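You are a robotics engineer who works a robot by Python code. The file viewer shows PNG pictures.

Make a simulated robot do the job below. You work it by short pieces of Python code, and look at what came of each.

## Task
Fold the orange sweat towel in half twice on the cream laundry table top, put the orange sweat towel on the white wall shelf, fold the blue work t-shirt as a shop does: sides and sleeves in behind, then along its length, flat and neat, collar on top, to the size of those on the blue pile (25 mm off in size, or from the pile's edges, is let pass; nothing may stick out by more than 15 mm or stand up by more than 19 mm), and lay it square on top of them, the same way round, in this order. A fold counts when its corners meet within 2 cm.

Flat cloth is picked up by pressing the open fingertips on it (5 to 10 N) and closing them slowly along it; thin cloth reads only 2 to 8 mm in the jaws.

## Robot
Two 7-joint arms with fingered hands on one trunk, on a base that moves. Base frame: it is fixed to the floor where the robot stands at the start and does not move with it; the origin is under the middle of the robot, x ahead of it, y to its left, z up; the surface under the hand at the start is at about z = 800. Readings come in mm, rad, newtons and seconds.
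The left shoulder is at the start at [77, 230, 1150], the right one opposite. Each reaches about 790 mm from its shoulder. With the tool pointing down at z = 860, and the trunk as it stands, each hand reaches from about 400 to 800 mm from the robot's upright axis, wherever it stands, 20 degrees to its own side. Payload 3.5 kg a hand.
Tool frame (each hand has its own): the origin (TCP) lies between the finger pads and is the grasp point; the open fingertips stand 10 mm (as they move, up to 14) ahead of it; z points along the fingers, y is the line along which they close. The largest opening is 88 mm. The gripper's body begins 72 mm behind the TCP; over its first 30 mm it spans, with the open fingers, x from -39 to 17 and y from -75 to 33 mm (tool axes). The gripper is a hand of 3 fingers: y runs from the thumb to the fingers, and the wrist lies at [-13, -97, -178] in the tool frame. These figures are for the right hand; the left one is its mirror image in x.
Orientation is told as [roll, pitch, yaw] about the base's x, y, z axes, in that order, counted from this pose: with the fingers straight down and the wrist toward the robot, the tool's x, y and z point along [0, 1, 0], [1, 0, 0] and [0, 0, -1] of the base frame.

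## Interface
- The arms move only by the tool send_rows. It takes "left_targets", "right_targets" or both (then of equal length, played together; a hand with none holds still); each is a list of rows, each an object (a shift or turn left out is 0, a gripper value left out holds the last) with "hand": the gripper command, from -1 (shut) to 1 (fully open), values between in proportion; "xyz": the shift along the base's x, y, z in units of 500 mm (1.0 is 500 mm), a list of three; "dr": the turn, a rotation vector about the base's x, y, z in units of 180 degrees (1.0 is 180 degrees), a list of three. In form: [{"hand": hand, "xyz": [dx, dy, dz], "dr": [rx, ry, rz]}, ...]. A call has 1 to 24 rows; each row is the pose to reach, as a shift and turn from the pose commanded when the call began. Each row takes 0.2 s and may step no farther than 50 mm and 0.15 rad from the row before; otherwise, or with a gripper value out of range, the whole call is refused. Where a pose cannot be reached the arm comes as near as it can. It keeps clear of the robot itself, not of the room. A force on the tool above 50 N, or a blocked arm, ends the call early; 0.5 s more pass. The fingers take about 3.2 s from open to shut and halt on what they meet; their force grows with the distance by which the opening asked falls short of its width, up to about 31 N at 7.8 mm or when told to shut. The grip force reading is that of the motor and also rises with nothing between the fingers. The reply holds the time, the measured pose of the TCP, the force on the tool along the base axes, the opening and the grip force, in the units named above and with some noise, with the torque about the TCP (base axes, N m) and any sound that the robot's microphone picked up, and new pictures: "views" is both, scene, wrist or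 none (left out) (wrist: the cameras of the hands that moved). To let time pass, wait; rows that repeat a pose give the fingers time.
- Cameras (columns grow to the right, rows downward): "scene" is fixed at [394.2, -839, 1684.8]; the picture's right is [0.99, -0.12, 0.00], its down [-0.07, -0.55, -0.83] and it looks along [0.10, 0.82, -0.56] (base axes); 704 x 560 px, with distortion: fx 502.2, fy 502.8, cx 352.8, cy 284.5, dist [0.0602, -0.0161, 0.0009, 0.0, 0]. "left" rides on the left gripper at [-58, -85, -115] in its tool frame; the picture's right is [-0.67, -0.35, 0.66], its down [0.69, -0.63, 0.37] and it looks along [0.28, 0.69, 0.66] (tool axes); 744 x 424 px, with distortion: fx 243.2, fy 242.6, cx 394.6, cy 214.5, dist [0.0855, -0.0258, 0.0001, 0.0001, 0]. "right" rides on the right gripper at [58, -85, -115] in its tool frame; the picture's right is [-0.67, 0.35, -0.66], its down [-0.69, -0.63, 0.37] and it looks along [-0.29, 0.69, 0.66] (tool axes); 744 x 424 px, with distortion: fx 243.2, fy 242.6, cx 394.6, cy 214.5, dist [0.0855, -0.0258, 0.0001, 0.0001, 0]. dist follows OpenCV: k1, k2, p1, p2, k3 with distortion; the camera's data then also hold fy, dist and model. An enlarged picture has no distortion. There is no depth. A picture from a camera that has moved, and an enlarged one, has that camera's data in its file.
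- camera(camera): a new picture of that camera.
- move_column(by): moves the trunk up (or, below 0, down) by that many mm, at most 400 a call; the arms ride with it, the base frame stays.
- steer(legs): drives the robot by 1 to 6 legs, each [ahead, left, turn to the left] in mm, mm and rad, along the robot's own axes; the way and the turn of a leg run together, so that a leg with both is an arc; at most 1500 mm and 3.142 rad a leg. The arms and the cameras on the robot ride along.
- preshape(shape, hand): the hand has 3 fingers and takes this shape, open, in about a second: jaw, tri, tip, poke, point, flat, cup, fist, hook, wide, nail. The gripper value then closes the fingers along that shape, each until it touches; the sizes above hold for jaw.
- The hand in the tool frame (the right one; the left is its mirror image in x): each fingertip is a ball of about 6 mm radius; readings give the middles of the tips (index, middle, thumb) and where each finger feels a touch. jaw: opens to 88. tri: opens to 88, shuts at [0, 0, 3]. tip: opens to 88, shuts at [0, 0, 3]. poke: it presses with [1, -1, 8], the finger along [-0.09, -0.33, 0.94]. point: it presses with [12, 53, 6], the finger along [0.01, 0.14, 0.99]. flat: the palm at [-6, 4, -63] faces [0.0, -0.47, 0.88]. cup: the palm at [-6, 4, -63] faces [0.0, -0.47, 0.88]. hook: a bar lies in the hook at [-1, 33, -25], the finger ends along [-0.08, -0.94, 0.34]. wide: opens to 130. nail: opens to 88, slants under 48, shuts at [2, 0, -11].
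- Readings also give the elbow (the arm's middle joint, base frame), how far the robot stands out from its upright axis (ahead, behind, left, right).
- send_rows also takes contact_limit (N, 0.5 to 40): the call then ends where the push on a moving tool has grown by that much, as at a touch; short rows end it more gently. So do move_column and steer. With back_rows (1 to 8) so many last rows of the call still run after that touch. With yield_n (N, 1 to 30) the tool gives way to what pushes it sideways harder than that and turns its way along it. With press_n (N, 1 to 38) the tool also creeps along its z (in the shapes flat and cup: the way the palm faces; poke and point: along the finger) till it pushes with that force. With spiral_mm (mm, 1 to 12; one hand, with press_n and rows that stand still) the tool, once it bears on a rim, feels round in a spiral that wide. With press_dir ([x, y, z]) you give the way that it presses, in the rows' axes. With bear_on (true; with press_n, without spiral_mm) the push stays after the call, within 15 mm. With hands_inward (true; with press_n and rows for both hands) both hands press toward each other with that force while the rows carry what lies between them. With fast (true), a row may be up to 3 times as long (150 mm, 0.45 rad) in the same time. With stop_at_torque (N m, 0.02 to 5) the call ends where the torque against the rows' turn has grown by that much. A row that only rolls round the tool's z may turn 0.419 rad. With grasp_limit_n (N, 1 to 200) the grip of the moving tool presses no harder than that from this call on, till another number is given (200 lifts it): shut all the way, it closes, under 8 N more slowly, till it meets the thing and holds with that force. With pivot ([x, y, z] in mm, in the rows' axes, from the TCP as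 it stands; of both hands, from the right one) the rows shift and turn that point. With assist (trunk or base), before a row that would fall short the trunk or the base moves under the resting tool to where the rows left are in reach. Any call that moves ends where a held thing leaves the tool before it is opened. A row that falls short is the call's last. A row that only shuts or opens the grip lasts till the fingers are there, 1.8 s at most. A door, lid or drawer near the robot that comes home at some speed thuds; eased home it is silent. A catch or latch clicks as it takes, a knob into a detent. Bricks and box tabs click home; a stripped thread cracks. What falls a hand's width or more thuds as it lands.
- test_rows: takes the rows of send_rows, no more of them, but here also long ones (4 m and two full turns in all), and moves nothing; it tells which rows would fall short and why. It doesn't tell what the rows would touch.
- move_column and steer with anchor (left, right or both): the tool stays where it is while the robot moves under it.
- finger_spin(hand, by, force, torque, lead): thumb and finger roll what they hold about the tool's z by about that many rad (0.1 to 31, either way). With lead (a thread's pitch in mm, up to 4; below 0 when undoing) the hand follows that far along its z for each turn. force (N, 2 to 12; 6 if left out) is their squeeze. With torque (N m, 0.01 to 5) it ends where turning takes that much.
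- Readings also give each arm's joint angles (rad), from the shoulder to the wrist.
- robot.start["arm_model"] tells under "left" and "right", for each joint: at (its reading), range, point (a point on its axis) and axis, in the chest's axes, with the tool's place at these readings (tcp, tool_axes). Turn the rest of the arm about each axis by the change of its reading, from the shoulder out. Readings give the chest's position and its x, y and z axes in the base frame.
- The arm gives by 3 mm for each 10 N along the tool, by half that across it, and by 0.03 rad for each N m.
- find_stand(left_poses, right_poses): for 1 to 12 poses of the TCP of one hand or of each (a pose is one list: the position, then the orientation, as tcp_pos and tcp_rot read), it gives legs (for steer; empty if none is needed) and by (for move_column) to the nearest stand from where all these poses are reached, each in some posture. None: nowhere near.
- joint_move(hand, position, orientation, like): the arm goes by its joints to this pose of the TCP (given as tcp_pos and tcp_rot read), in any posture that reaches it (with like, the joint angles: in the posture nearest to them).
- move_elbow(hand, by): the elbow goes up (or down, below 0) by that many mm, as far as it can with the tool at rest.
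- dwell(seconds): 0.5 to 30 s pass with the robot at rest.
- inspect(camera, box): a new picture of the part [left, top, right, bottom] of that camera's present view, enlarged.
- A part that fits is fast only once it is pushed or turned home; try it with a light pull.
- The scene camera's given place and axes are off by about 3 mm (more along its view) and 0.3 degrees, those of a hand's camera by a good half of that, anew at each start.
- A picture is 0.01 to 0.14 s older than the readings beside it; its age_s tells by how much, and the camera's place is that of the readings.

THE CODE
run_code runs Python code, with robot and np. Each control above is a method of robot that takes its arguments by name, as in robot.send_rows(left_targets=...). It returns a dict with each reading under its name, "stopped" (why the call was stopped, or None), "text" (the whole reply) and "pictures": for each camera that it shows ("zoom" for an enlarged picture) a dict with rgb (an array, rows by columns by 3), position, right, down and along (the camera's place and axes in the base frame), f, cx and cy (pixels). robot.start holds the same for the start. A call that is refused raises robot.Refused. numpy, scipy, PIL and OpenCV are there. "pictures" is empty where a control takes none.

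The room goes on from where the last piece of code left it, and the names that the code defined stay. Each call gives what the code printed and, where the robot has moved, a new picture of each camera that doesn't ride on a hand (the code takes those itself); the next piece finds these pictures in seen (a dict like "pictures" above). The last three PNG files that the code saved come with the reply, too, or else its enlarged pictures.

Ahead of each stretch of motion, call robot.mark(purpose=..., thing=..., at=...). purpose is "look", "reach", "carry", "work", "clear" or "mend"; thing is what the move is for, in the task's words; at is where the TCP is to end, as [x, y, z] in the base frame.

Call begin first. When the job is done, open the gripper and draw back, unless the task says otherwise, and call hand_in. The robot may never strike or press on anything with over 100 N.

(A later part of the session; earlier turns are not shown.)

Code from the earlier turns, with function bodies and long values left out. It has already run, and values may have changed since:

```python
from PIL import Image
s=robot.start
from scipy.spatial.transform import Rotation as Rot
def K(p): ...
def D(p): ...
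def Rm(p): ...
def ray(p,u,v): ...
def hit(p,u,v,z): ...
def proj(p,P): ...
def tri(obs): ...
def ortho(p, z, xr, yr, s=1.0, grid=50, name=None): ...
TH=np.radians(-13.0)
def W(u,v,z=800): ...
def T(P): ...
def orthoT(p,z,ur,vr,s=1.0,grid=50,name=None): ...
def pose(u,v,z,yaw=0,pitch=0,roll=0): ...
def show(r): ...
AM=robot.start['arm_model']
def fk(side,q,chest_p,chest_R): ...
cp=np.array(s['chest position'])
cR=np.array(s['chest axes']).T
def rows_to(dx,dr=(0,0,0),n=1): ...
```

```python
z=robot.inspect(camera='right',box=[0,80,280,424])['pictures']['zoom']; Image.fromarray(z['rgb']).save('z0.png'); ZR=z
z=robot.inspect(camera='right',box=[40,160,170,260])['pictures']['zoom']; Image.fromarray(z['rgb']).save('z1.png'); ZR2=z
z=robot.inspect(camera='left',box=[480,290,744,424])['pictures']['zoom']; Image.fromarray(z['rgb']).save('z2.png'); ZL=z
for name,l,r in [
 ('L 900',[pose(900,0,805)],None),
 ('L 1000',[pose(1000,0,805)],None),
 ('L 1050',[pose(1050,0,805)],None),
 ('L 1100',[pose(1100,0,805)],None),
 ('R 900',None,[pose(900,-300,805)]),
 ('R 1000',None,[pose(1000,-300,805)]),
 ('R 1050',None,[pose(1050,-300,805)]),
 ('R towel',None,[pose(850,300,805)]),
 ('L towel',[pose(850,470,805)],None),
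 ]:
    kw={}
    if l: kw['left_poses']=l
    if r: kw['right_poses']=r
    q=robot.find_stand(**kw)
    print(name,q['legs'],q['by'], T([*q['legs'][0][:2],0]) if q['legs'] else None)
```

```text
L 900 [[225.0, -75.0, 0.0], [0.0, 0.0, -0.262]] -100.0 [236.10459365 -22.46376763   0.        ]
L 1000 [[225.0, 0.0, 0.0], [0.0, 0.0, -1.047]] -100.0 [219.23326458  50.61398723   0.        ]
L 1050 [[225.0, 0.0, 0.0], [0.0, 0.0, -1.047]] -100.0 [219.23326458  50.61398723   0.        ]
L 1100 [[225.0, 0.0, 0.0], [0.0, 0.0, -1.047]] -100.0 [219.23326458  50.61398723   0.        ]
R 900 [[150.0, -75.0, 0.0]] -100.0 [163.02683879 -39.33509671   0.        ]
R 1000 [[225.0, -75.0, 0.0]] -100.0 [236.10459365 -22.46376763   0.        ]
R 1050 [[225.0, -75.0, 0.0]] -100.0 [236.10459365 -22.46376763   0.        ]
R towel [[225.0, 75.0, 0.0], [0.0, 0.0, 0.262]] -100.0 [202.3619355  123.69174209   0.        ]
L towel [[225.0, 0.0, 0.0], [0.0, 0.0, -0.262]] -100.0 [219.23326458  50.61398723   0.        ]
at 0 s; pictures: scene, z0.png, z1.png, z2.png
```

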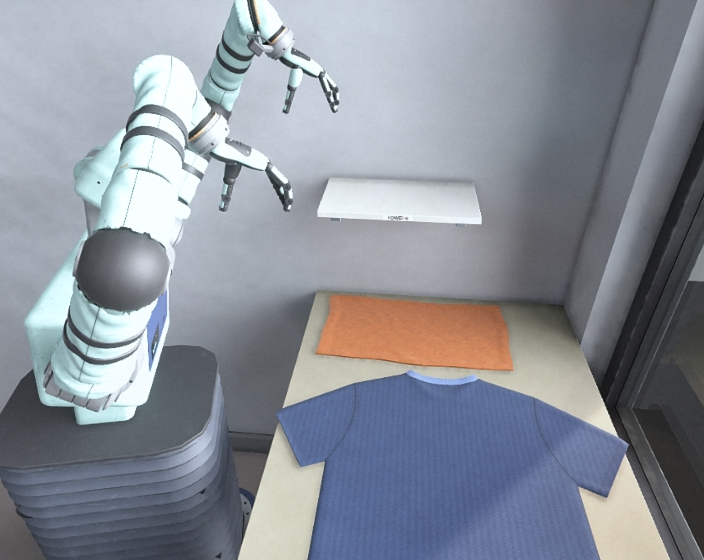

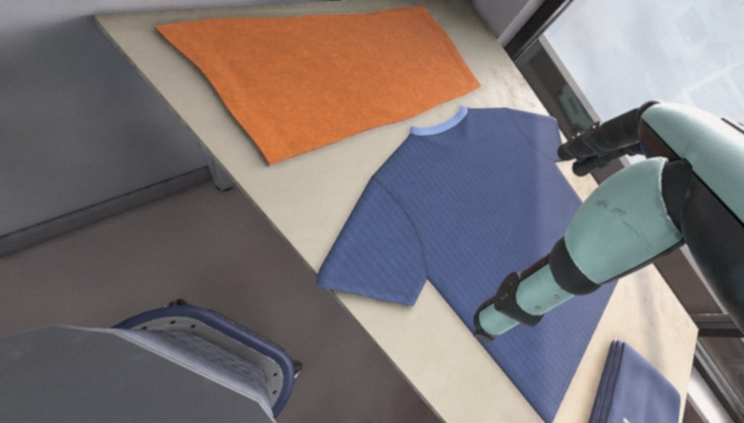

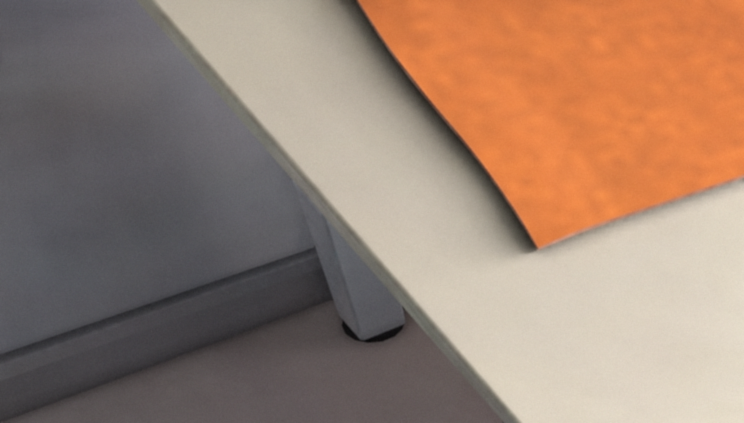

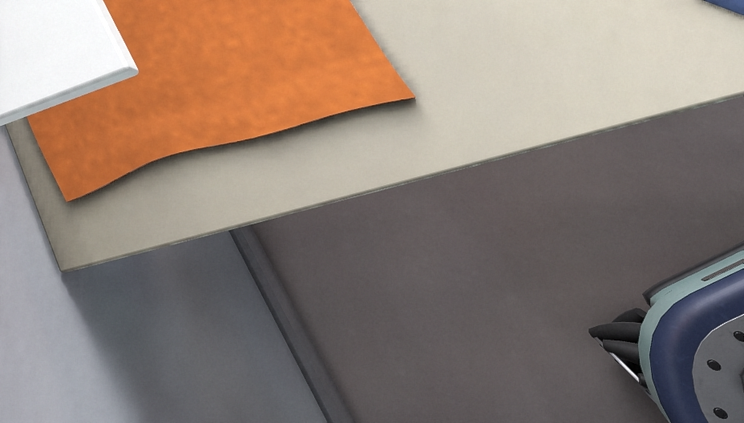

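```python
print('leg',T(hit(ZR2,365,340,0)),T(hit(ZR2,403,325,0)),T(hit(ZR2,345,318,0)))
print('skirting',T(hit(ZR2,20,415,0)))
for z in (30,100,200):
    print('base',z,hit(ZL,590,331,z),hit(ZL,640,345,z),hit(ZL,740,250,z),hit(ZR,303,365,z),hit(ZR,180,300,z))
from scipy.optimize import least_squares
RT0=np.array([[0,1,0],[1,0,0],[0,0,-1.]]).T
CP0=np.array([24.2+0.5-3.5,0.5+2,1122.6+0.0]); CR0=cR.copy()
def Rz(a): return Rot.from_euler('z',a).as_matrix()
def chestT(us,vs,h,dz):
    R=Rz(np.radians(h)); return np.array([us,vs,dz])+R@np.array([27.5,1.5,1120.5]), R@CR0
def toolR(yaw,pitch=0,roll=0): return Rot.from_euler('xyz',np.radians([roll,pitch,yaw])).as_matrix()@RT0
def swivel(side,pts):
    S,E,Wp=pts[1],pts[3],pts[5]; a=(Wp-S)/np.linalg.norm(Wp-S)
    dn=np.array([0,0,-1.]); dn=dn-a*(a@dn); dn/=np.linalg.norm(dn); out=np.cross(a,dn)*(1 if side=='left' else -1)
    e=E-S; return np.degrees(np.arctan2(e@out,e@dn))
def ik(side,P,R,cp,cR,sw,q0=None):
    m=AM[side]; lo=np.array(m['range'])[:,0]+0.03; hi=np.array(m['range'])[:,1]-0.03
    def f(q):
        t,ax,pts=fk(side,q,cp,cR)
        return np.r_[(t-P),200*Rot.from_matrix(ax@R.T).as_rotvec(),0.1*((swivel(side,pts)-sw+180)%360-180)]
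    q0=np.clip(np.array(m['at'] if q0 is None else q0),lo+1e-3,hi-1e-3)
    r=least_squares(f,q0,bounds=(lo,hi),max_nfev=60)
    t,ax,pts=fk(side,r.x,cp,cR)
    return r.x,np.linalg.norm(r.fun[:6]),pts,swivel(side,pts)
for side in('left','right'):
    t,ax,pts=fk(side,s[side+'_joint angles'],cp,cR); print(side,swivel(side,pts))
import time
t0=time.time()
for st in [(110,180,45,-100),(110,150,45,0),(110,150,30,-100),(110,200,60,-100)]:
    c,Rr=chestT(*st); print('stand',st)
    for side,P,yaw,pit in [('left',(420,490,808),70,0),('left',(420,290,830),70,-30),('right',(830,485,808),70,0),('right',(830,285,830),70,-30)]:
        for sw in (30,70,110):
            q,e,pts,w=ik(side,np.array(P),toolR(yaw,pit),c,Rr,sw)
            print(' ',side,P,'sw',round(w),'err',round(e,1),'sh',np.round(pts[1]),'el',np.round(pts[3]),'wr',np.round(pts[5]),np.round(q,2))
print(time.time()-t0)
```

```text
4311   0.        ]
base 30 [214.22439059 186.87101098  30.        ] [187.33017143 158.1942609   30.        ] [220.51588631   5.20430645  30.        ] [ 211.76012156 -190.29892264   30.        ] [209.24571355 191.60188103  30.        ]
base 100 [221.04814843 186.51465624 100.        ] [195.41979489 159.18767251 100.        ] [227.04351404  13.39869762 100.        ] [ 213.62363042 -181.88262562  100.        ] [211.23305002 181.21062475 100.        ]
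base 200 [230.79637391 186.00557805 200.        ] [206.97639982 160.60683194 200.        ] [236.36869651  25.10497072 200.        ] [ 216.28578593 -169.85934416  200.        ] [214.07210211 166.36597293 200.        ]
left 83.55027013266722
right 120.3371251175764
stand (110, 180, 45, -100)
  left (420, 490, 808) sw 114 err 1.7 sh [   6.  406. 1038.] el [ 216.  614. 1102.] wr [376. 405. 986.] [ 1.95  0.5  -1.68  1.97  1.81 -1.92  2.97]
  left (420, 490, 808) sw 116 err 1.0 sh [   6.  406. 1038.] el [ 218.  611. 1108.] wr [375. 404. 986.] [ 1.98  0.5  -1.7   1.97  1.81 -1.9   2.97]
  left (420, 490, 808) sw 117 err 0.2 sh [   6.  406. 1038.] el [ 219.  608. 1114.] wr [375. 403. 986.] [ 2.    0.49 -1.72  1.97  1.81 -1.87  2.97]
  left (420, 290, 830) sw 173 err 34.3 sh [   0.  395. 1051.] el [ 239.  263. 1181.] wr [376. 145. 958.] [ 2.94 -0.37 -1.86  1.54  2.47 -1.64  2.97]
  left (420, 290, 830) sw 173 err 34.3 sh [   0.  395. 1051.] el [ 239.  263. 1181.] wr [376. 145. 958.] [ 2.94 -0.37 -1.86  1.54  2.47 -1.64  2.97]
  left (420, 290, 830) sw 173 err 34.3 sh [   0.  395. 1051.] el [ 239.  263. 1181.] wr [376. 146. 958.] [ 2.94 -0.37 -1.86  1.54  2.47 -1.64  2.97]
  right (830, 485, 808) sw 123 err 43.4 sh [ 336.   77. 1034.] el [ 627.  146. 1077.] wr [755. 381. 972.] [ 1.75  1.01 -1.91  1.17 -1.59  0.49 -2.97]
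  right (830, 485, 808) sw 124 err 43.4 sh [ 336.   77. 1034.] el [ 627.  146. 1078.] wr [755. 381. 972.] [ 1.76  1.01 -1.92  1.17 -1.59  0.49 -2.97]
  right (830, 485, 808) sw 124 err 43.4 sh [ 336.   77. 1034.] el [ 627.  147. 1079.] wr [755. 381. 972.] [ 1.77  1.01 -1.93  1.17 -1.58  0.48 -2.97]
  right (830, 285, 830) sw 114 err 0.3 sh [ 335.   70. 1021.] el [ 601.  -71. 1051.] wr [783. 118. 935.] [ 0.98  1.66 -1.21  1.56 -2.83 -0.33 -1.68]
  right (830, 285, 830) sw 114 err 0.2 sh [ 335.   70. 1021.] el [ 601.  -71. 1052.] wr [783. 118. 935.] [ 0.99  1.66 -1.22  1.56 -2.83 -0.33 -1.68]
  right (830, 285, 830) sw 115 err 0.0 sh [ 335.   71. 1021.] el [ 601.  -71. 1052.] wr [783. 118. 935.] [ 0.99  1.66 -1.22  1.56 -2.83 -0.33 -1.68]
stand (110, 150, 45, 0)
  left (420, 490, 808) sw 30 err 0.0 sh [  -4.  375. 1118.] el [127. 493. 872.] wr [375. 403. 986.] [ 0.75  0.13 -0.78  1.84  0.95 -2.64  2.4 ]
  left (420, 490, 808) sw 70 err 0.0 sh [1.000e+00 3.780e+02 1.124e+03] el [159. 593. 981.] wr [375. 403. 986.] [ 1.19  0.43 -1.24  1.85  1.41 -2.43  2.84]
  left (420, 490, 808) sw 110 err 0.0 sh [   6.  378. 1133.] el [ 214.  597. 1124.] wr [375. 403. 986.] [ 1.72  0.46 -1.78  1.85  1.51 -1.83  2.93]
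  left (420, 290, 830) sw 167 err 67.3 sh [   3.  369. 1149.] el [ 274.  279. 1250.] wr [ 380.  175. 1004.] [ 2.68 -0.37 -2.01  1.61  2.22 -1.42  2.97]
  left (420, 290, 830) sw 167 err 67.3 sh [   3.  369. 1149.] el [ 273.  278. 1250.] wr [ 379.  175. 1004.] [ 2.68 -0.37 -2.01  1.62  2.22 -1.42  2.97]
  left (420, 290, 830) sw 167 err 67.3 sh [   3.  369. 1149.] el [ 273.  278. 1250.] wr [ 379.  175. 1004.] [ 2.68 -0.37 -2.01  1.62  2.22 -1.42  2.97]
  right (830, 485, 808) sw 123 err 45.8 sh [ 336.   46. 1130.] el [ 616.  158. 1106.] wr [750. 377. 977.] [ 1.55  0.8  -1.85  0.92 -1.6   0.38 -2.97]
  right (830, 485, 808) sw 124 err 45.7 sh [ 336.   46. 1130.] el [ 616.  159. 1106.] wr [750. 377. 977.] [ 1.56  0.8  -1.87  0.92 -1.59  0.37 -2.97]
  right (830, 485, 808) sw 124 err 45.7 sh [ 336.   46. 1130.] el [ 616.  160. 1107.] wr [750. 377. 977.] [ 1.56  0.8  -1.88  0.92 -1.58  0.37 -2.97]
  right (830, 285, 830) sw 108 err 0.3 sh [ 334.   38. 1118.] el [ 612.  -70. 1069.] wr [783. 118. 935.] [ 0.78  1.37 -1.05  1.37 -2.83 -0.3  -1.88]
  right (830, 285, 830) sw 108 err 0.2 sh [ 334.   38. 1118.] el [ 612.  -70. 1069.] wr [783. 118. 935.] [ 0.78  1.37 -1.05  1.37 -2.83 -0.3  -1.88]
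  right (830, 285, 830) sw 110 err 0.0 sh [ 334.   38. 1119.] el [ 614.  -67. 1075.] wr [783. 118. 935.] [ 0.83  1.39 -1.12  1.37 -2.7  -0.31 -1.97]
stand (110, 150, 30, -100)
  left (420, 490, 808) sw 146 err 4.3 sh [  66.  392. 1045.] el [ 267.  539. 1217.] wr [379. 406. 988.] [ 2.37  0.67 -2.28  2.2   1.72 -1.31  2.97]
  left (420, 490, 808) sw 150 err 3.2 sh [  66.  392. 1046.] el [ 270.  523. 1226.] wr [378. 405. 988.] [ 2.42  0.63 -2.33  2.2   1.71 -1.23  2.97]
  left (420, 490, 808) sw 155 err 2.0 sh [  65.  391. 1046.] el [ 273.  504. 1236.] wr [377. 404. 987.] [ 2.47  0.57 -2.39  2.2   1.7  -1.14  2.97]
  left (420, 290, 830) sw -175 err 35.1 sh [  59.  386. 1051.] el [ 261.  212. 1195.] wr [386. 137. 948.] [ 2.94 -0.32 -2.11  1.73  2.6  -1.47  2.97]
  left (420, 290, 830) sw -175 err 35.1 sh [  59.  386. 1051.] el [ 261.  212. 1195.] wr [386. 137. 948.] [ 2.94 -0.32 -2.11  1.73  2.6  -1.47  2.97]
  left (420, 290, 830) sw -175 err 35.1 sh [  59.  386. 1051.] el [ 261.  212. 1195.] wr [386. 137. 947.] [ 2.94 -0.32 -2.11  1.73  2.6  -1.47  2.97]
  right (830, 485, 808) sw 122 err 72.7 sh [ 302.   -8. 1034.] el [ 571.  130. 1044.] wr [720. 361. 962.] [ 1.78  0.5  -1.85  0.81 -1.59  0.48 -2.97]
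  right (830, 485, 808) sw 123 err 72.7 sh [ 301.   -8. 1034.] el [ 571.  130. 1045.] wr [720. 361. 962.] [ 1.78  0.5  -1.86  0.81 -1.59  0.48 -2.97]
  right (830, 485, 808) sw 123 err 72.7 sh [ 301.   -8. 1034.] el [ 570.  131. 1045.] wr [720. 361. 962.] [ 1.78  0.5  -1.87  0.81 -1.58  0.47 -2.97]
  right (830, 285, 830) sw 115 err 0.4 sh [ 302.   -9. 1030.] el [ 597.  -73. 1044.] wr [783. 118. 935.] [ 1.54  1.16 -1.69  1.27 -2.83 -0.34 -1.6 ]
  right (830, 285, 830) sw 115 err 0.2 sh [ 302.   -9. 1030.] el [ 597.  -72. 1044.] wr [783. 118. 935.] [ 1.54  1.16 -1.69  1.27 -2.83 -0.34 -1.6 ]
  right (830, 285, 830) sw 115 err 0.0 sh [ 302.   -9. 1030.] el [ 597.  -72. 1044.] wr [783. 118. 935.] [ 1.54  1.16 -1.69  1.27 -2.83 -0.34 -1.6 ]
stand (110, 200, 60, -100)
  left (420, 490, 808) sw 66 err 0.8 sh [ -52.  393. 1028.] el [159. 584. 925.] wr [375. 404. 986.] [ 1.43  0.05 -1.13  1.71  1.77 -2.75  2.97]
  left (420, 490, 808) sw 70 err 0.0 sh [ -51.  393. 1029.] el [161. 588. 937.] wr [375. 403. 986.] [ 1.48  0.07 -1.17  1.71  1.76 -2.68  2.96]
  left (420, 490, 808) sw 110 err 0.0 sh [ -49.  392. 1038.] el [ 177.  589. 1080.] wr [375. 403. 986.] [ 1.97  0.18 -1.58  1.72  1.76 -1.92  2.8 ]
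  left (420, 290, 830) sw 161 err 42.0 sh [ -52.  379. 1051.] el [ 211.  307. 1183.] wr [354. 165. 978.] [ 2.94 -0.37 -1.62  1.53  2.24 -1.68  2.97]
  left (420, 290, 830) sw 161 err 42.0 sh [ -52.  379. 1051.] el [ 211.  307. 1183.] wr [354. 165. 978.] [ 2.94 -0.37 -1.62  1.53  2.24 -1.68  2.97]
  left (420, 290, 830) sw 161 err 42.0 sh [ -52.  379. 1051.] el [ 211.  307. 1183.] wr [354. 165. 978.] [ 2.94 -0.37 -1.62  1.53  2.24 -1.68  2.97]
  right (830, 485, 808) sw 125 err 31.8 sh [ 355.  159. 1034.] el [ 649.  160. 1103.] wr [769. 388. 977.] [ 1.76  1.5  -2.03  1.46 -1.6   0.45 -2.97]
  right (830, 485, 808) sw 125 err 31.8 sh [ 355.  159. 1034.] el [ 649.  160. 1104.] wr [769. 388. 977.] [ 1.78  1.5  -2.05  1.46 -1.59  0.44 -2.97]
  right (830, 485, 808) sw 126 err 31.8 sh [ 355.  159. 1034.] el [ 649.  161. 1105.] wr [769. 388. 977.] [ 1.79  1.49 -2.07  1.45 -1.58  0.43 -2.97]
  right (830, 285, 830) sw 118 err 0.9 sh [ 352.  159. 1041.] el [ 582.  -34. 1075.] wr [782. 118. 936.] [ 2.12  2.2  -2.54  1.63 -2.69 -0.49 -1.83]
  right (830, 285, 830) sw 119 err 0.5 sh [ 352.  159. 1041.] el [ 583.  -34. 1076.] wr [783. 118. 936.] [ 2.12  2.2  -2.54  1.63 -2.67 -0.49 -1.84]
  right (830, 285, 830) sw 119 err 0.1 sh [ 352.  159. 1040.] el [ 583.  -33. 1077.] wr [783. 118. 936.] [ 2.11  2.19 -2.54  1.63 -2.65 -0.5  -1.86]
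2.4437811374664307
at 0 s; pictures: none, as the robot has not moved
```

```python
import math
def rod(a,t):
    x,y,z=a;c=math.cos(t);s_=math.sin(t);C=1-c
    return np.array([[c+x*x*C,x*y*C-z*s_,x*z*C+y*s_],[y*x*C+z*s_,c+y*y*C,y*z*C-x*s_],[z*x*C-y*s_,z*y*C+x*s_,c+z*z*C]])
MD={}
for side in('left','right'):
    m=AM[side]; ax=np.array(m['axis']); ax/=np.linalg.norm(ax,axis=1)[:,None]
    U,_,Vt=np.linalg.svd(np.array(m['tool_axes']).T); TA=U@Vt
    MD[side]=dict(ax=ax,pt=np.array(m['point']),at=np.array(m['at']),lo=np.array(m['range'])[:,0],hi=np.array(m['range'])[:,1],TA=TA,tcp=np.array(m['tcp']))
    MD[side]['wt']=TA.T@(MD[side]['pt'][5]-MD[side]['tcp'])
def fk4(side,q):
    m=MD[side];R=np.eye(3);t=np.zeros(3);pts=[];axs=[]
    for i in range(4):
        p=R@m['pt'][i]+t; a=R@m['ax'][i]; pts.append(p);axs.append(a)
        Ri=rod(a,q[i]-m['at'][i]); R=Ri@R; t=Ri@(t-p)+p
    return R,np.array(pts),np.array(axs),R@m['pt'][5]+t
def wrap(a): return (a+np.pi)%(2*np.pi)-np.pi
def sw_of(side,S,E,Wp,dn0):
    a=(Wp-S)/np.linalg.norm(Wp-S); dn=dn0-a*(a@dn0); dn/=np.linalg.norm(dn); out=np.cross(a,dn)*(1 if side=='left' else -1)
    e=E-S; return math.atan2(e@out,e@dn)
def ang(a,p,q):
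    p=p-a*(a@p);q=q-a*(a@q);return math.atan2(a@np.cross(p,q),p@q)
def wrist(side,R4,Rt):
    m=MD[side];M=R4.T@Rt@m['TA'].T; a5,a6,a7=m['ax'][4:7]
    tgt=M@a7; c=a5@tgt
    par=a6*(a6@a7);per=a7-par;A=a5@per;B=a5@np.cross(a6,per);C=c-a5@par;r=math.hypot(A,B)
    if abs(C)>r: return []
    out=[]
    for sg in(1,-1):
        t6=math.atan2(B,A)+sg*math.acos(C/r); R6=rod(a6,t6); t5=ang(a5,R6@a7,tgt); M7=(rod(a5,t5)@R6).T@M
        t7=ang(a7,a6,M7@a6); out.append(wrap(m['at'][4:]+np.array([t5,t6,t7])))
    return sorted(out,key=lambda w:w[1])
def ik2(side,P,R,cp,cR,sw,q0=None):
    m=MD[side];Wt=cR.T@(np.array(P)+R@m['wt']-cp);Rt=cR.T@R;dn0=cR.T@np.array([0,0,-1.]);sw=np.radians(sw)
    q=np.array([0.4+sw*0.9,0.4,-0.4-sw*0.8,1.5]) if q0 is None else np.array(q0[:4],float)
    ok=False
    for it in range(30):
        R4,pts,axs,w=fk4(side,q); s0=sw_of(side,pts[1],pts[3],w,dn0)
        e=np.r_[Wt-w,200*wrap(sw-s0)]
        if np.linalg.norm(e)<0.5: ok=True;break
        J=np.zeros((4,4))
        for i in range(4):
            dw=np.cross(axs[i],w-pts[i]);J[:3,i]=dw
            dS=np.cross(axs[i],pts[1]-pts[i]) if i<1 else 0*dw; dE=np.cross(axs[i],pts[3]-pts[i]) if i<3 else 0*dw
            J[3,i]=200*wrap(sw_of(side,pts[1]+1e-4*dS,pts[3]+1e-4*dE,w+1e-4*dw,dn0)-s0)/1e-4
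        dq=np.linalg.solve(J.T@J+50*np.eye(4),J.T@e); q=q+dq*min(1,0.5/np.abs(dq).max()); q[3]=max(q[3],0.2)
    if not ok: return None
    res=dict(q4=q,S=cp+cR@pts[1],E=cp+cR@pts[3],W=cp+cR@w,wr=wrist(side,R4,Rt))
    res['m4']=float(min((q-m['lo'][:4]).min(),(m['hi'][:4]-q).min()))
    res['mw']=[float(min((x-m['lo'][4:]).min(),(m['hi'][4:]-x).min())) for x in res['wr']]
    return res
def rep(st,side,P,yaw,pit=0,roll=0,sws=(0,20,40,60,80,100,120,140,160)):
    c,Rr=chestT(*st); print(side,P,'yaw',yaw,'pitch',pit,'roll',roll,'stand',st); q0=None
    for sw in sws:
        r=ik2(side,np.array(P,float),toolR(yaw,pit,roll),c,Rr,sw,q0)
        if r is None: print('  sw',sw,'none');continue
        q0=r['q4']
        print('  sw',sw,'E',np.round(r['E']).astype(int),'q',np.round(r['q4'],1),'m4 %.2f'%r['m4'],' '.join(str(np.round(w,1))+('' if mm>0.05 else 'X') for w,mm in zip(r['wr'],r['mw'])))
np.set_printoptions(suppress=True,linewidth=200)
rep((0,0,0,0),'left',(550,230,810),0)
rep((0,0,0,0),'right',(550,-230,810),0)
rep((0,0,0,0),'left',(550,230,810),45)
rep((0,0,0,0),'left',(550,230,810),-45)
rep((0,0,0,0),'right',(550,-230,810),45)
```

```text
left (550, 230, 810) yaw 0 pitch 0 roll 0 stand (0, 0, 0, 0)
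  sw 0 E [205 241 843] q [0.5 0.  0.2 1.9] m4 0.44 [ 0.6 -1.9  0.6] [2.5 1.9 2.5]
  sw 20 E [209 315 855] q [ 0.5  0.3 -0.1  1.8] m4 0.66 [ 0.8 -1.8  0.9] [2.8 1.8 2.8]
  sw 40 E [220 381 891] q [ 0.6  0.6 -0.3  1.9] m4 0.66 [ 0.9 -1.7  1.1] [ 3.   1.7 -3.1]X
  sw 60 E [239 430 946] q [ 0.7  0.8 -0.6  1.9] m4 0.65 [ 1.  -1.6  1.3] [-3.1  1.6 -2.8]X
  sw 80 E [ 263  456 1014] q [ 0.9  1.  -0.9  1.9] m4 0.64 [ 1.  -1.4  1.5] [-2.9  1.4 -2.5]X
  sw 100 E [ 290  457 1088] q [ 1.2  1.2 -1.4  1.9] m4 0.63 [ 1.  -1.1  1.6] [-2.8  1.1 -2.1]
  sw 120 E [ 317  430 1158] q [ 1.6  1.1 -1.9  1.9] m4 0.63 [ 0.9 -0.9  1.9] [-2.7  0.9 -1.8]
  sw 140 E [ 340  380 1213] q [ 1.9  1.  -2.3  1.9] m4 0.22 [ 0.8 -0.7  2.2] [-2.7  0.7 -1.3]
  sw 160 E [ 356  314 1249] q [ 2.1  0.8 -2.7  1.9] m4 -0.10 [ 0.5 -0.6  2.6] [-2.9  0.5 -0.8]X
right (550, -230, 810) yaw 0 pitch 0 roll 0 stand (0, 0, 0, 0)
  sw 0 E [ 205 -240  843] q [0.5 0.  0.2 1.8] m4 0.45 [ 0.6 -1.9  0.6] [2.5 1.9 2.5]
  sw 20 E [ 208 -314  855] q [ 0.5  0.3 -0.1  1.8] m4 0.66 [ 0.8 -1.8  0.9] [2.8 1.8 2.8]
  sw 40 E [ 220 -380  891] q [ 0.6  0.6 -0.3  1.9] m4 0.66 [ 0.9 -1.7  1.1] [ 3.   1.7 -3.1]X
  sw 60 E [ 238 -429  946] q [ 0.7  0.8 -0.6  1.9] m4 0.65 [ 1.  -1.6  1.3] [-3.1  1.6 -2.8]X
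  sw 80 E [ 262 -455 1014] q [ 0.9  1.  -0.9  1.9] m4 0.64 [ 1.  -1.4  1.5] [-2.9  1.4 -2.5]X
  sw 100 E [ 289 -456 1088] q [ 1.2  1.2 -1.4  1.9] m4 0.63 [ 1.  -1.1  1.6] [-2.8  1.1 -2.1]
  sw 120 E [ 316 -429 1158] q [ 1.6  1.1 -1.9  1.9] m4 0.64 [ 0.9 -0.9  1.9] [-2.7  0.9 -1.8]
  sw 140 E [ 339 -380 1213] q [ 1.9  1.  -2.3  1.9] m4 0.22 [ 0.8 -0.7  2.2] [-2.7  0.7 -1.3]
  sw 160 E [ 356 -314 1248] q [ 2.1  0.8 -2.7  1.9] m4 -0.10 [ 0.5 -0.5  2.6] [-2.9  0.5 -0.8]X
left (550, 230, 810) yaw 45 pitch 0 roll 0 stand (0, 0, 0, 0)
  sw 0 E [222 215 853] q [ 0.6 -0.   0.   1.7] m4 0.38 [ 0.2 -2.1  1.5] [ 1.9  2.1 -3.1]X
  sw 20 E [238 283 865] q [ 0.6  0.2 -0.2  1.7] m4 0.64 [ 0.6 -2.3  1.9] [ 2.   2.3 -3. ]X
  sw 40 E [260 343 899] q [ 0.7  0.5 -0.5  1.7] m4 0.76 [ 0.9 -2.4  2.2] [ 2.3  2.4 -2.7]
  sw 60 E [285 386 952] q [ 0.9  0.7 -0.7  1.8] m4 0.76 [ 1.2 -2.3  2.4] [ 2.7  2.3 -2.4]
  sw 80 E [ 312  407 1017] q [ 1.1  0.9 -1.1  1.8] m4 0.75 [ 1.3 -2.1  2.5] [ 3.   2.1 -2. ]X
  sw 100 E [ 336  402 1088] q [ 1.4  1.  -1.5  1.8] m4 0.74 [ 1.4 -1.8  2.6] [-2.9  1.8 -1.7]X
  sw 120 E [ 355  373 1154] q [ 1.7  0.9 -1.9  1.8] m4 0.66 [ 1.4 -1.5  2.7] [-2.6  1.5 -1.3]
  sw 140 E [ 367  323 1207] q [ 1.9  0.8 -2.3  1.8] m4 0.29 [ 1.4 -1.2  2.7] [-2.4  1.2 -1.1]
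  sw 160 E [ 370  258 1241] q [ 2.1  0.6 -2.6  1.8] m4 -0.02 [ 1.5 -0.9  2.8] [-2.1  0.9 -0.9]
left (550, 230, 810) yaw -45 pitch 0 roll 0 stand (0, 0, 0, 0)
  sw 0 E [236 266 861] q [0.6 0.1 0.3 1.7] m4 0.53 [ 1.2 -2.1 -0.1] [2.9 2.1 1.7]X
  sw 20 E [228 333 872] q [0.6 0.4 0.1 1.7] m4 0.78 [ 1.3 -1.9  0. ] [-3.   1.9  2. ]X
  sw 40 E [229 393 905] q [ 0.6  0.6 -0.2  1.7] m4 0.85 [ 1.4 -1.6  0.1] [-2.7  1.6  2.3]
  sw 60 E [237 439 955] q [ 0.7  0.9 -0.4  1.7] m4 0.85 [ 1.5 -1.3  0.1] [-2.4  1.3  2.5]
  sw 80 E [ 253  466 1017] q [ 0.9  1.1 -0.8  1.7] m4 0.84 [ 1.6 -1.   0.1] [-2.1  1.   2.7]
  sw 100 E [ 274  470 1085] q [ 1.2  1.2 -1.3  1.7] m4 0.83 [ 1.6 -0.7  0.1] [-1.8  0.7  2.9]
  sw 120 E [ 300  449 1150] q [ 1.6  1.2 -1.8  1.7] m4 0.72 [ 1.8 -0.4  0. ] [-1.6  0.4  3. ]X
  sw 140 E [ 326  407 1201] q [ 1.9  1.1 -2.3  1.7] m4 0.24 [ 2.8 -0.1 -0.9] [-0.4  0.1  2.2]
  sw 160 E [ 349  350 1234] q [ 2.1  0.9 -2.7  1.7] m4 -0.12 [-1.7 -0.3 -2.4] [1.3 0.3 0.6]
right (550, -230, 810) yaw 45 pitch 0 roll 0 stand (0, 0, 0, 0)
  sw 0 E [ 236 -265  861] q [0.6 0.1 0.3 1.7] m4 0.53 [ 1.2 -2.1 -0.1] [2.9 2.1 1.7]X
  sw 20 E [ 228 -332  873] q [0.6 0.4 0.1 1.7] m4 0.78 [ 1.4 -1.9  0. ] [-3.   1.9  2. ]X
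  sw 40 E [ 228 -392  905] q [ 0.6  0.6 -0.2  1.7] m4 0.86 [ 1.4 -1.6  0.1] [-2.7  1.6  2.3]
  sw 60 E [ 236 -438  955] q [ 0.7  0.9 -0.4  1.7] m4 0.85 [ 1.5 -1.3  0.1] [-2.4  1.3  2.5]
  sw 80 E [ 252 -465 1017] q [ 0.9  1.1 -0.8  1.7] m4 0.84 [ 1.6 -1.   0.1] [-2.1  1.   2.7]
  sw 100 E [ 273 -469 1085] q [ 1.2  1.2 -1.3  1.7] m4 0.83 [ 1.7 -0.7  0.1] [-1.8  0.7  2.9]
  sw 120 E [ 299 -448 1150] q [ 1.6  1.2 -1.8  1.7] m4 0.72 [ 1.8 -0.4  0. ] [-1.5  0.4  3. ]X
  sw 140 E [ 325 -406 1201] q [ 1.9  1.1 -2.3  1.7] m4 0.24 [ 2.8 -0.1 -0.9]X [-0.4  0.1  2.2]
  sw 160 E [ 348 -349 1234] q [ 2.   0.9 -2.7  1.7] m4 -0.12 [-1.7 -0.3 -2.4] [1.3 0.3 0.6]
at 0 s; pictures: none, as the robot has not moved
```

```python
print('leg',T(hit(ZR2,365,340,0)),T(hit(ZR2,403,325,0)),T(hit(ZR2,345,318,0)))
print('skirting',T(hit(ZR2,20,415,0)))
def boxd(P,lo,hi):
    d=np.maximum(np.maximum(np.array(lo)-P,P-np.array(hi)),0); return np.linalg.norm(d,axis=-1)
def clear(r,P,R,st,side):
    t=np.linspace(0,1,7)[:,None]
    hand=P+R@np.array([0,-15,-85.])
    pts=np.vstack([r['S']+(r['E']-r['S'])*t,r['E']+(r['W']-r['E'])*t,r['W']+(hand-r['W'])*t[:5]])
    rad=np.r_[np.linspace(70,58,7),np.linspace(58,48,7),np.full(5,45)]
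    wall=(540-pts[:,1]-rad).min()
    shelf=(boxd(pts,(378,328,1148),(760,545,1172))-rad).min()
    br=min((boxd(pts,(u0,500,1030),(u0+60,545,1150))-rad).min() for u0 in(378,695))
    table=(boxd(pts,(328,-920,770),(1064,543,802))-rad).min()
    Q=(pts-np.array([st[0],st[1],st[3]]))@Rz(np.radians(st[2]))
    col=(boxd(Q,(-183,-157,0),(183,157,868))-rad).min()
    chest=(boxd(Q[4:],(-70,-140,900),(100,140,1200))-rad[4:]).min()
    return dict(wall=wall,shelf=min(shelf,br),table=table,col=col,chest=chest)
SW=list(range(0,151,15))
def feas(st,side,P,yaw,pit=0,roll=0,mc=10,verbose=False):
    c,Rr=chestT(*st);R=toolR(yaw,pit,roll);P=np.array(P,float);q0=None;out=[]
    if np.linalg.norm(P+R@MD[side]['wt']-(c+Rr@MD[side]['pt'][1]))>600: return []
    for sw in SW:
        r=ik2(side,P,R,c,Rr,sw,q0)
        if r is None: continue
        q0=r['q4']; cl=clear(r,P,R,st,side)
        ok=r['m4']>0.05 and r['q4'][3]>0.4 and r['wr'] and r['mw'][0]>0.1 and min(cl.values())>mc
        if verbose: print('  ',sw,'OK' if ok else '--',np.round(r['E']).astype(int),np.round(r['q4'],1),np.round(r['wr'][0],1) if r['wr'] else None,{k:int(v) for k,v in cl.items()})
        if ok: out.append(sw)
    return out
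def front(h):
    a=np.radians(abs(h)); return 115*np.cos(a)+89*np.sin(a)+72
t0=time.time()
print('option1')
for h in (0,10,20):
  for us in (150,175):
    for vs in (100,140,180):
      st=(us,vs,h,-150)
      a=feas(st,'left',(845,462,808),5); b=feas(st,'right',(845,285,808),15)
      print(st,round(us+front(h)),a,b)
print('option2')
for h in (30,45,60):
  for vs in (110,150,190):
    for dz in(-100,0):
      st=(315-front(h),vs,h,dz)
      a=feas(st,'left',(430,490,808),60); b=feas(st,'right',(820,485,808),60)
      print(np.round(st),a,b)
print(time.time()-t0)
```

```text
leg [384.65583756 486.39470627   0.        ] [411.82713673 486.14176271   0.        ] [384.4176527  512.22673384   0.        ]
skirting [200.89974175 533.71784311   0.        ]
option1
(150, 100, 0, -150) 337 [] []
(150, 140, 0, -150) 337 [] []
(150, 180, 0, -150) 337 [] []
(175, 100, 0, -150) 362 [] []
(175, 140, 0, -150) 362 [] []
(175, 180, 0, -150) 362 [] [0, 15, 30, 45, 60, 75, 90, 105, 120, 135, 150]
(150, 100, 10, -150) 351 [] []
(150, 140, 10, -150) 351 [] [0, 15, 30, 45, 60, 75, 90, 105, 120, 135, 150]
(150, 180, 10, -150) 351 [] [0, 15, 30, 45, 60, 75, 90, 105, 120, 135, 150]
(175, 100, 10, -150) 376 [] [0, 15, 30, 45, 60, 75, 90, 105, 120, 135, 150]
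(175, 140, 10, -150) 376 [] [0, 15, 30, 45, 60, 75, 90, 105, 120, 135, 150]
(175, 180, 10, -150) 376 [] [30, 45, 60, 75, 90, 105, 120, 135, 150]
(150, 100, 20, -150) 361 [] [0, 15, 30, 45, 60, 75, 90, 105, 120, 135, 150]
(150, 140, 20, -150) 361 [] [30, 45, 60, 75, 90, 105, 120, 135, 150]
(150, 180, 20, -150) 361 [] [45, 60, 75, 90, 105, 120, 135, 150]
(175, 100, 20, -150) 386 [] [30, 45, 60, 75, 90, 105, 120, 135, 150]
(175, 140, 20, -150) 386 [] [45, 60, 75, 90, 105, 120, 135, 150]
(175, 180, 20, -150) 386 [] [60, 75, 90, 105, 120, 135, 150]
option2
[  99.  110.   30. -100.] [] []
[ 99. 110.  30.   0.] [15] []
[  99.  150.   30. -100.] [] []
[ 99. 150.  30.   0.] [15] []
[  99.  190.   30. -100.] [] []
[ 99. 190.  30.   0.] [] []
[  99.  110.   45. -100.] [15] []
[ 99. 110.  45.   0.] [30] []
[  99.  150.   45. -100.] [] [0, 15, 30, 45, 60, 75, 90, 105, 120, 135]
[ 99. 150.  45.   0.] [] []
[  99.  190.   45. -100.] [] [0, 15, 30, 45, 60, 75, 90, 105, 120, 135]
[ 99. 190.  45.   0.] [] [0, 15, 30, 45, 60, 75, 90, 105, 120, 135]
[ 108.  110.   60. -100.] [15, 30, 150] [0, 15, 30, 45, 60, 75, 90, 105, 120, 135]
[108. 110.  60.   0.] [30, 150] [0, 15, 30, 45, 60, 75, 90, 105, 120, 135]
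[ 108.  150.   60. -100.] [15] [30, 45, 60, 75, 90, 105, 120, 135]
[108. 150.  60.   0.] [30] [0, 15, 30, 45, 60, 75, 90, 105, 120, 135]
[ 108.  190.   60. -100.] [15] [45, 60, 75, 90, 105, 120, 135]
[108. 190.  60.   0.] [] [0, 15, 30, 45, 60, 75, 90, 105, 120, 135]
0.7670018672943115
at 0 s; pictures: none, as the robot has not moved
```

```python
res=[]
for h in (45,55,65,75):
  for vs in (20,60,100,140):
    for dz in(-100,-50,0,50):
      for yl in (45,60,75):
        st=(313-front(h),vs,h,dz)
        a=feas(st,'left',(425,490,808),yl); 
        if not a: continue
        for ur in (820,790):
            b=feas(st,'right',(ur,485,808),65)
            if b: res.append((len(a),np.round(st),yl,ur,a,b)); break
for r in sorted(res,key=lambda r:-r[0])[:25]: print(r)
feas((113,80,70,-50),'left',(425,490,808),60,verbose=True)
feas((113,80,70,-50),'right',(820,485,808),65,verbose=True)
```

```text
(11, array([ 112.,   20.,   65., -100.]), 45, 820, [0, 15, 30, 45, 60, 75, 90, 105, 120, 135, 150], [0, 15, 30, 45, 60, 75, 90, 105, 120, 135])
(11, array([ 112.,   20.,   65., -100.]), 60, 820, [0, 15, 30, 45, 60, 75, 90, 105, 120, 135, 150], [0, 15, 30, 45, 60, 75, 90, 105, 120, 135])
(11, array([112.,  20.,  65., -50.]), 45, 790, [0, 15, 30, 45, 60, 75, 90, 105, 120, 135, 150], [0, 15, 30, 45, 60, 75, 90, 105, 120, 135])
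(11, array([112.,  20.,  65., -50.]), 60, 790, [0, 15, 30, 45, 60, 75, 90, 105, 120, 135, 150], [0, 15, 30, 45, 60, 75, 90, 105, 120, 135])
(11, array([112.,  20.,  65.,   0.]), 45, 790, [0, 15, 30, 45, 60, 75, 90, 105, 120, 135, 150], [0, 15, 30, 45, 60, 75, 90, 105, 120, 135])
(11, array([112.,  20.,  65.,   0.]), 60, 790, [0, 15, 30, 45, 60, 75, 90, 105, 120, 135, 150], [0, 15, 30, 45, 60, 75, 90, 105, 120, 135])
(10, array([ 112.,   20.,   65., -100.]), 75, 820, [15, 30, 45, 60, 75, 90, 105, 120, 135, 150], [0, 15, 30, 45, 60, 75, 90, 105, 120, 135])
(10, array([112.,  20.,  65., -50.]), 75, 790, [15, 30, 45, 60, 75, 90, 105, 120, 135, 150], [0, 15, 30, 45, 60, 75, 90, 105, 120, 135])
(10, array([112.,  20.,  65.,   0.]), 75, 790, [15, 30, 45, 60, 75, 90, 105, 120, 135, 150], [0, 15, 30, 45, 60, 75, 90, 105, 120, 135])
(10, array([112.,  60.,  65.,   0.]), 75, 820, [15, 30, 45, 60, 75, 90, 105, 120, 135, 150], [0, 15, 30, 45, 60, 75, 90, 105, 120, 135])
(10, array([112.,  60.,  65.,  50.]), 75, 790, [15, 30, 45, 60, 75, 90, 105, 120, 135, 150], [0, 15, 30, 45, 60, 75, 90, 105, 120, 135])
(10, array([ 125.,   20.,   75., -100.]), 45, 820, [15, 30, 45, 60, 75, 90, 105, 120, 135, 150], [0, 15, 30, 45, 60, 75, 90, 105, 120, 135])
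(10, array([ 125.,   20.,   75., -100.]), 60, 820, [15, 30, 45, 60, 75, 90, 105, 120, 135, 150], [0, 15, 30, 45, 60, 75, 90, 105, 120, 135])
(10, array([125.,  20.,  75., -50.]), 45, 820, [15, 30, 45, 60, 75, 90, 105, 120, 135, 150], [0, 15, 30, 45, 60, 75, 90, 105, 120, 135])
(10, array([125.,  20.,  75., -50.]), 60, 820, [15, 30, 45, 60, 75, 90, 105, 120, 135, 150], [0, 15, 30, 45, 60, 75, 90, 105, 120, 135])
(10, array([125.,  20.,  75.,   0.]), 45, 820, [15, 30, 45, 60, 75, 90, 105, 120, 135, 150], [0, 15, 30, 45, 60, 75, 90, 105, 120, 135])
(10, array([125.,  20.,  75.,   0.]), 60, 820, [15, 30, 45, 60, 75, 90, 105, 120, 135, 150], [0, 15, 30, 45, 60, 75, 90, 105, 120, 135])
(10, array([125.,  20.,  75.,  50.]), 45, 820, [15, 30, 45, 60, 75, 90, 105, 120, 135, 150], [0, 15, 30, 45, 60, 75, 90, 105, 120, 135])
(10, array([125.,  20.,  75.,  50.]), 60, 820, [15, 30, 45, 60, 75, 90, 105, 120, 135, 150], [0, 15, 30, 45, 60, 75, 90, 105, 120, 135])
(10, array([ 125.,   60.,   75., -100.]), 45, 820, [15, 30, 45, 60, 75, 90, 105, 120, 135, 150], [15, 30, 45, 60, 75, 90, 105, 120, 135])
(10, array([125.,  60.,  75., -50.]), 45, 820, [15, 30, 45, 60, 75, 90, 105, 120, 135, 150], [0, 15, 30, 45, 60, 75, 90, 105, 120, 135])
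(10, array([125.,  60.,  75., -50.]), 60, 820, [15, 30, 45, 60, 75, 90, 105, 120, 135, 150], [0, 15, 30, 45, 60, 75, 90, 105, 120, 135])
(10, array([125.,  60.,  75.,   0.]), 45, 820, [15, 30, 45, 60, 75, 90, 105, 120, 135, 150], [0, 15, 30, 45, 60, 75, 90, 105, 120, 135])
(10, array([125.,  60.,  75.,   0.]), 60, 820, [15, 30, 45, 60, 75, 90, 105, 120, 135, 150], [0, 15, 30, 45, 60, 75, 90, 105, 120, 135])
(10, array([125.,  60.,  75.,  50.]), 45, 820, [15, 30, 45, 60, 75, 90, 105, 120, 135, 150], [0, 15, 30, 45, 60, 75, 90, 105, 120, 135])
   0 -- [123 318 864] [ 0.9 -0.4 -0.4  1.4] [ 0.2 -1.9  1.2] {'wall': 39, 'shelf': 51, 'table': 77, 'col': 5, 'chest': 15}
   15 OK [108 358 870] [ 1.  -0.3 -0.6  1.4] [ 0.5 -2.   1.4] {'wall': 39, 'shelf': 50, 'table': 76, 'col': 34, 'chest': 38}
   30 OK [ 97 397 886] [ 1.1 -0.2 -0.7  1.4] [ 0.7 -2.   1.6] {'wall': 39, 'shelf': 50, 'table': 76, 'col': 63, 'chest': 62}
   45 OK [ 88 432 912] [ 1.2 -0.1 -0.9  1.4] [ 0.9 -2.   1.7] {'wall': 39, 'shelf': 50, 'table': 76, 'col': 96, 'chest': 85}
   60 OK [ 85 460 947] [ 1.3  0.  -1.1  1.4] [ 1.  -1.9  1.9] {'wall': 22, 'shelf': 50, 'table': 76, 'col': 128, 'chest': 103}
   75 -- [ 86 479 988] [ 1.5  0.1 -1.2  1.4] [ 1.2 -1.8  2. ] {'wall': 3, 'shelf': 50, 'table': 76, 'col': 159, 'chest': 116}
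   90 -- [  92  487 1032] [ 1.6  0.2 -1.4  1.4] [ 1.3 -1.6  2. ] {'wall': -5, 'shelf': 50, 'table': 76, 'col': 182, 'chest': 122}
   105 -- [ 103  485 1076] [ 1.8  0.2 -1.6  1.4] [ 1.4 -1.4  2.1] {'wall': -2, 'shelf': 48, 'table': 76, 'col': 202, 'chest': 122}
   120 OK [ 117  472 1117] [ 2.   0.1 -1.8  1.4] [ 1.4 -1.3  2.1] {'wall': 10, 'shelf': 47, 'table': 76, 'col': 210, 'chest': 114}
   135 OK [ 134  449 1152] [ 2.1  0.1 -2.   1.4] [ 1.5 -1.1  2.1] {'wall': 33, 'shelf': 47, 'table': 76, 'col': 212, 'chest': 102}
   150 OK [ 152  418 1178] [ 2.3  0.  -2.1  1.4] [ 1.6 -0.9  2.1] {'wall': 39, 'shelf': 50, 'table': 76, 'col': 214, 'chest': 86}
   0 OK [569 227 908] [0.9 0.6 0.6 1. ] [ 0.8 -1.6  0. ] {'wall': 50, 'shelf': 73, 'table': 47, 'col': 163, 'chest': 165}
   15 OK [588 202 912] [0.8 0.7 0.4 1. ] [ 1.  -1.6  0.1] {'wall': 50, 'shelf': 73, 'table': 51, 'col': 173, 'chest': 174}
   30 OK [606 180 924] [0.8 0.8 0.2 1. ] [ 1.1 -1.5  0.2] {'wall': 50, 'shelf': 73, 'table': 63, 'col': 182, 'chest': 185}
   45 OK [624 162 943] [0.8 0.9 0.  1. ] [ 1.3 -1.4  0.3] {'wall': 50, 'shelf': 73, 'table': 76, 'col': 188, 'chest': 196}
   60 OK [638 149 967] [ 0.8  1.1 -0.2  1. ] [ 1.4 -1.2  0.3] {'wall': 50, 'shelf': 73, 'table': 76, 'col': 192, 'chest': 205}
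   75 OK [649 142 995] [ 0.9  1.2 -0.5  1. ] [ 1.5 -1.1  0.3] {'wall': 50, 'shelf': 73, 'table': 76, 'col': 193, 'chest': 212}
   90 OK [ 655  141 1027] [ 1.   1.3 -0.8  1. ] [ 1.7 -0.9  0.3] {'wall': 50, 'shelf': 73, 'table': 76, 'col': 194, 'chest': 217}
   105 OK [ 657  148 1059] [ 1.2  1.3 -1.2  1. ] [ 1.9 -0.8  0.3] {'wall': 50, 'shelf': 73, 'table': 77, 'col': 197, 'chest': 218}
   120 OK [ 654  162 1090] [ 1.4  1.4 -1.7  1.1] [ 2.1 -0.6  0.2] {'wall': 50, 'shelf': 68, 'table': 76, 'col': 200, 'chest': 216}
   135 OK [ 646  181 1117] [ 1.6  1.3 -2.1  1. ] [ 2.4 -0.5 -0.1] {'wall': 50, 'shelf': 52, 'table': 76, 'col': 204, 'chest': 211}
   150 -- [ 633  204 1136] [ 1.8  1.2 -2.5  1. ] [ 2.9 -0.4 -0.4] {'wall': 50, 'shelf': 32, 'table': 76, 'col': 206, 'chest': 204}
at 0 s; pictures: none, as the robot has not moved
```

```python
RTH=Rz(TH)
class St: pass
G=St(); G.last=dict(robot.start); G.log=[]
def upd(r):
    for k,v in r.items():
        if k not in('pictures','text'): G.last[k]=v
    G.r=r; return r
def cur(side):
    P=RTH.T@np.array(G.last[side+'_tcp_pos'],float); R=RTH.T@Rot.from_euler('xyz',G.last[side+'_tcp_rot']).as_matrix()@RT0
    return P,R
def rpy(R): return np.degrees(Rot.from_matrix(R@RT0.T).as_euler('xyz'))
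def stand():
    x,y,h=G.last['robot x, y, heading']; t=T([x,y,0]); return (t[0],t[1],np.degrees(h-TH),G.last['chest position'][2]-1122.6)
def status(sides=('left','right')):
    L=G.last; print('t',L['time_s'],'stopped',G.r.get('stopped'),'stand',np.round(stand(),1))
    for sd in sides:
        P,R=cur(sd)
        print(' ',sd,np.round(P,1),'rpy',np.round(rpy(R),1),'F',np.round(RTH.T@np.array(L[sd+'_force']),1),'w',L[sd+'_grip_width'],'gf',L[sd+'_gripper_force'],'el',np.round(T(L[sd+'_elbow'])),'q',np.round(L[sd+'_joint angles'],2))
def basepose(P,R): return [float(x) for x in RTH@np.array(P,float)],[float(x) for x in Rot.from_matrix(RTH@R@RT0.T).as_euler('xyz')]
def gv(w): return float(np.clip(w/44.0-1,-1,1))
def mkrows(side,poses,start=None):
    P0,R0_=start if start is not None else cur(side); rows=[]
    for p in poses:
        row={'xyz':[float(x) for x in RTH@(np.array(p[0],float)-P0)/500],'dr':[float(x) for x in RTH@Rot.from_matrix(p[1]@R0_.T).as_rotvec()/np.pi]}
        if len(p)>2 and p[2] is not None: row['hand']=float(p[2])
        rows.append(row)
    return rows
def slerp(Ra,Rb,t): return Rot.from_rotvec(Rot.from_matrix(Rb@Ra.T).as_rotvec()*t).as_matrix()@Ra
def line(a,b,n,g=None,ease=False):
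    out=[]
    for i in range(1,n+1):
        t=i/n
        if ease: t=0.5*t+0.5*(3*t*t-2*t**3)
        out.append((np.array(a[0],float)*(1-t)+np.array(b[0],float)*t,slerp(a[1],b[1],t),g))
    return out
def nsteps(a,b,mm=45,rad=0.135): return int(max(1,np.ceil(max(np.linalg.norm(np.array(a[0])-np.array(b[0]))/mm,Rot.from_matrix(b[1]@a[1].T).magnitude()/rad))))
def send(left=None,right=None,test=False,**kw):
    a={}
    if left: a['left_targets']=mkrows('left',left)
    if right: a['right_targets']=mkrows('right',right)
    if test: r=robot.test_rows(**a); print(r['text'].split('\n')[0]); return r
    r=upd(robot.send_rows(**a,**kw)); G.log.append(r['text'])
    if r['stopped']: print('STOPPED',r['stopped'])
    return r
def mark(purpose,thing,P): robot.mark(purpose=purpose,thing=thing,at=[float(x) for x in RTH@np.array(P,float)])
def drive_leg(us,vs,h,st=None):
    u0,v0,h0,_=st or stand(); d=Rz(np.radians(h0)).T@np.array([us-u0,vs-v0,0]); a=np.radians(h-h0)
    if abs(a)>1e-4:
        M=np.array([[np.sin(a),-(1-np.cos(a))],[1-np.cos(a),np.sin(a)]])/a; d=np.linalg.solve(M,d[:2])
    return [float(d[0]),float(d[1]),float(a)]
def reframe(P,R,stA,stB):
    # the same arm posture, seen at stand B instead of stand A
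    Q=Rz(np.radians(stB[2]-stA[2])); return np.array([stB[0],stB[1],stB[3]])+Q@(np.array(P,float)-np.array([stA[0],stA[1],stA[3]])),Q@R
def cam(c): return robot.camera(camera=c)['pictures'][c]
def save(p,name): Image.fromarray(p['rgb'] if isinstance(p,dict) else p).save(name)
G.r={}
ST1=(103,25,65,-115); ST0=stand()
readyL=((425,430,880),toolR(82)); readyR=((805,425,880),toolR(70))
QR={}
for side,rd,sw in(('right',readyR,55),('left',readyL,45)):
    P,R=reframe(*rd,ST1,ST0); c,Rr=chestT(*ST0); r=ik2(side,P,R,c,Rr,sw)
    q1=np.r_[r['q4'],r['wr'][0]]; QR[side]=(P,R,q1); print(side,np.round(P),np.round(rpy(R)),np.round(q1,2))
    q0=np.array(G.last[side+'_joint angles'])
    for t in np.linspace(0,1,9):
        tc,ax,pts=fk(side,q0+(q1-q0)*t,c,Rr)
        print('   ',np.round(tc),np.round(ax[:,2],1),'E',np.round(pts[3]),'W',np.round(pts[5]),{k:int(v) for k,v in clear(dict(S=pts[1],E=pts[3],W=pts[5]),tc,ax,ST0,side).items()})
print(feas(ST1,'left',(425,490,808),82),feas(ST1,'right',(815,487,808),70))
```

```text
right [ 747. -310.  995.] [ 0.  0. 18.] [ 1.15  1.08 -0.34  0.99  1.6  -1.54  0.32]
    [ 343.   -3. 1336.] [ 0.  0. -1.] E [ 283. -296. 1393.] W [ 251.  -37. 1514.] {'wall': 511, 'shelf': 405, 'table': 331, 'col': 220, 'chest': 151}
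    [ 337.   64. 1346.] [-0.3  0.4 -0.9] E [ 320. -294. 1366.] W [ 314.  -48. 1514.] {'wall': 492, 'shelf': 386, 'table': 327, 'col': 218, 'chest': 155}
    [ 338.  109. 1412.] [-0.7  0.7 -0.3] E [ 352. -297. 1332.] W [ 382.  -67. 1502.] {'wall': 487, 'shelf': 389, 'table': 323, 'col': 215, 'chest': 161}
    [ 400.  100. 1512.] [-0.6  0.7  0.4] E [ 378. -302. 1294.] W [ 450.  -94. 1478.] {'wall': 506, 'shelf': 414, 'table': 319, 'col': 212, 'chest': 170}
    [ 542.   25. 1569.] [-0.   0.4  0.9] E [ 396. -312. 1253.] W [ 515. -129. 1440.] {'wall': 551, 'shelf': 446, 'table': 316, 'col': 209, 'chest': 180}
    [ 710.  -90. 1512.] [ 0.7 -0.1  0.7] E [ 406. -324. 1209.] W [ 573. -173. 1388.] {'wall': 618, 'shelf': 474, 'table': 304, 'col': 205, 'chest': 191}
    [ 819. -201. 1348.] [ 0.9 -0.4 -0. ] E [ 408. -339. 1166.] W [ 619. -226. 1324.] {'wall': 680, 'shelf': 506, 'table': 286, 'col': 202, 'chest': 199}
    [ 824. -274. 1150.] [ 0.6 -0.3 -0.7] E [ 401. -357. 1123.] W [ 649. -286. 1251.] {'wall': 681, 'shelf': 521, 'table': 260, 'col': 199, 'chest': 204}
    [ 747. -310.  995.] [-0. -0. -1.] E [ 386. -376. 1084.] W [ 658. -351. 1173.] {'wall': 683, 'shelf': 524, 'table': 223, 'col': 196, 'chest': 207}
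left [517.  -7. 995.] [ 0.  0. 30.] [ 1.47 -0.1  -0.68  1.36  1.64 -3.    2.75]
    [ 380.  328. 1402.] [ 0.  0. -1.] E [ 129.  428. 1362.] W [ 282.  319. 1580.] {'wall': 54, 'shelf': 245, 'table': 388, 'col': 219, 'chest': 167}
    [ 432.  297. 1362.] [-0.   0.1 -1. ] E [ 181.  401. 1353.] W [ 345.  259. 1541.] {'wall': 80, 'shelf': 206, 'table': 386, 'col': 217, 'chest': 156}
    [ 477.  261. 1312.] [-0.1  0.2 -1. ] E [ 230.  374. 1329.] W [ 396.  202. 1488.] {'wall': 108, 'shelf': 157, 'table': 383, 'col': 215, 'chest': 147}
    [ 513.  221. 1256.] [-0.1  0.3 -1. ] E [ 273.  345. 1292.] W [ 433.  150. 1428.] {'wall': 136, 'shelf': 101, 'table': 377, 'col': 213, 'chest': 141}
    [ 537.  177. 1196.] [-0.1  0.3 -1. ] E [ 306.  316. 1246.] W [ 455.  101. 1365.] {'wall': 166, 'shelf': 46, 'table': 357, 'col': 211, 'chest': 138}
    [ 549.  131. 1137.] [-0.   0.3 -1. ] E [ 327.  284. 1193.] W [ 463.   57. 1305.] {'wall': 197, 'shelf': 12, 'table': 323, 'col': 209, 'chest': 136}
    [ 548.   83. 1081.] [-0.   0.2 -1. ] E [ 335.  252. 1138.] W [ 458.   18. 1251.] {'wall': 223, 'shelf': 30, 'table': 278, 'col': 206, 'chest': 129}
    [ 536.   36. 1033.] [-0.   0.1 -1. ] E [ 330.  217. 1085.] W [ 445.  -16. 1207.] {'wall': 223, 'shelf': 78, 'table': 225, 'col': 182, 'chest': 116}
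    [517.  -7. 995.] [ 0. -0. -1.] E [ 312.  182. 1038.] W [ 427.  -44. 1173.] {'wall': 222, 'shelf': 136, 'table': 178, 'col': 152, 'chest': 97}
[15, 30, 45, 60, 75, 90, 105, 120, 135, 150] []
at 0 s; pictures: none, as the robot has not moved
```

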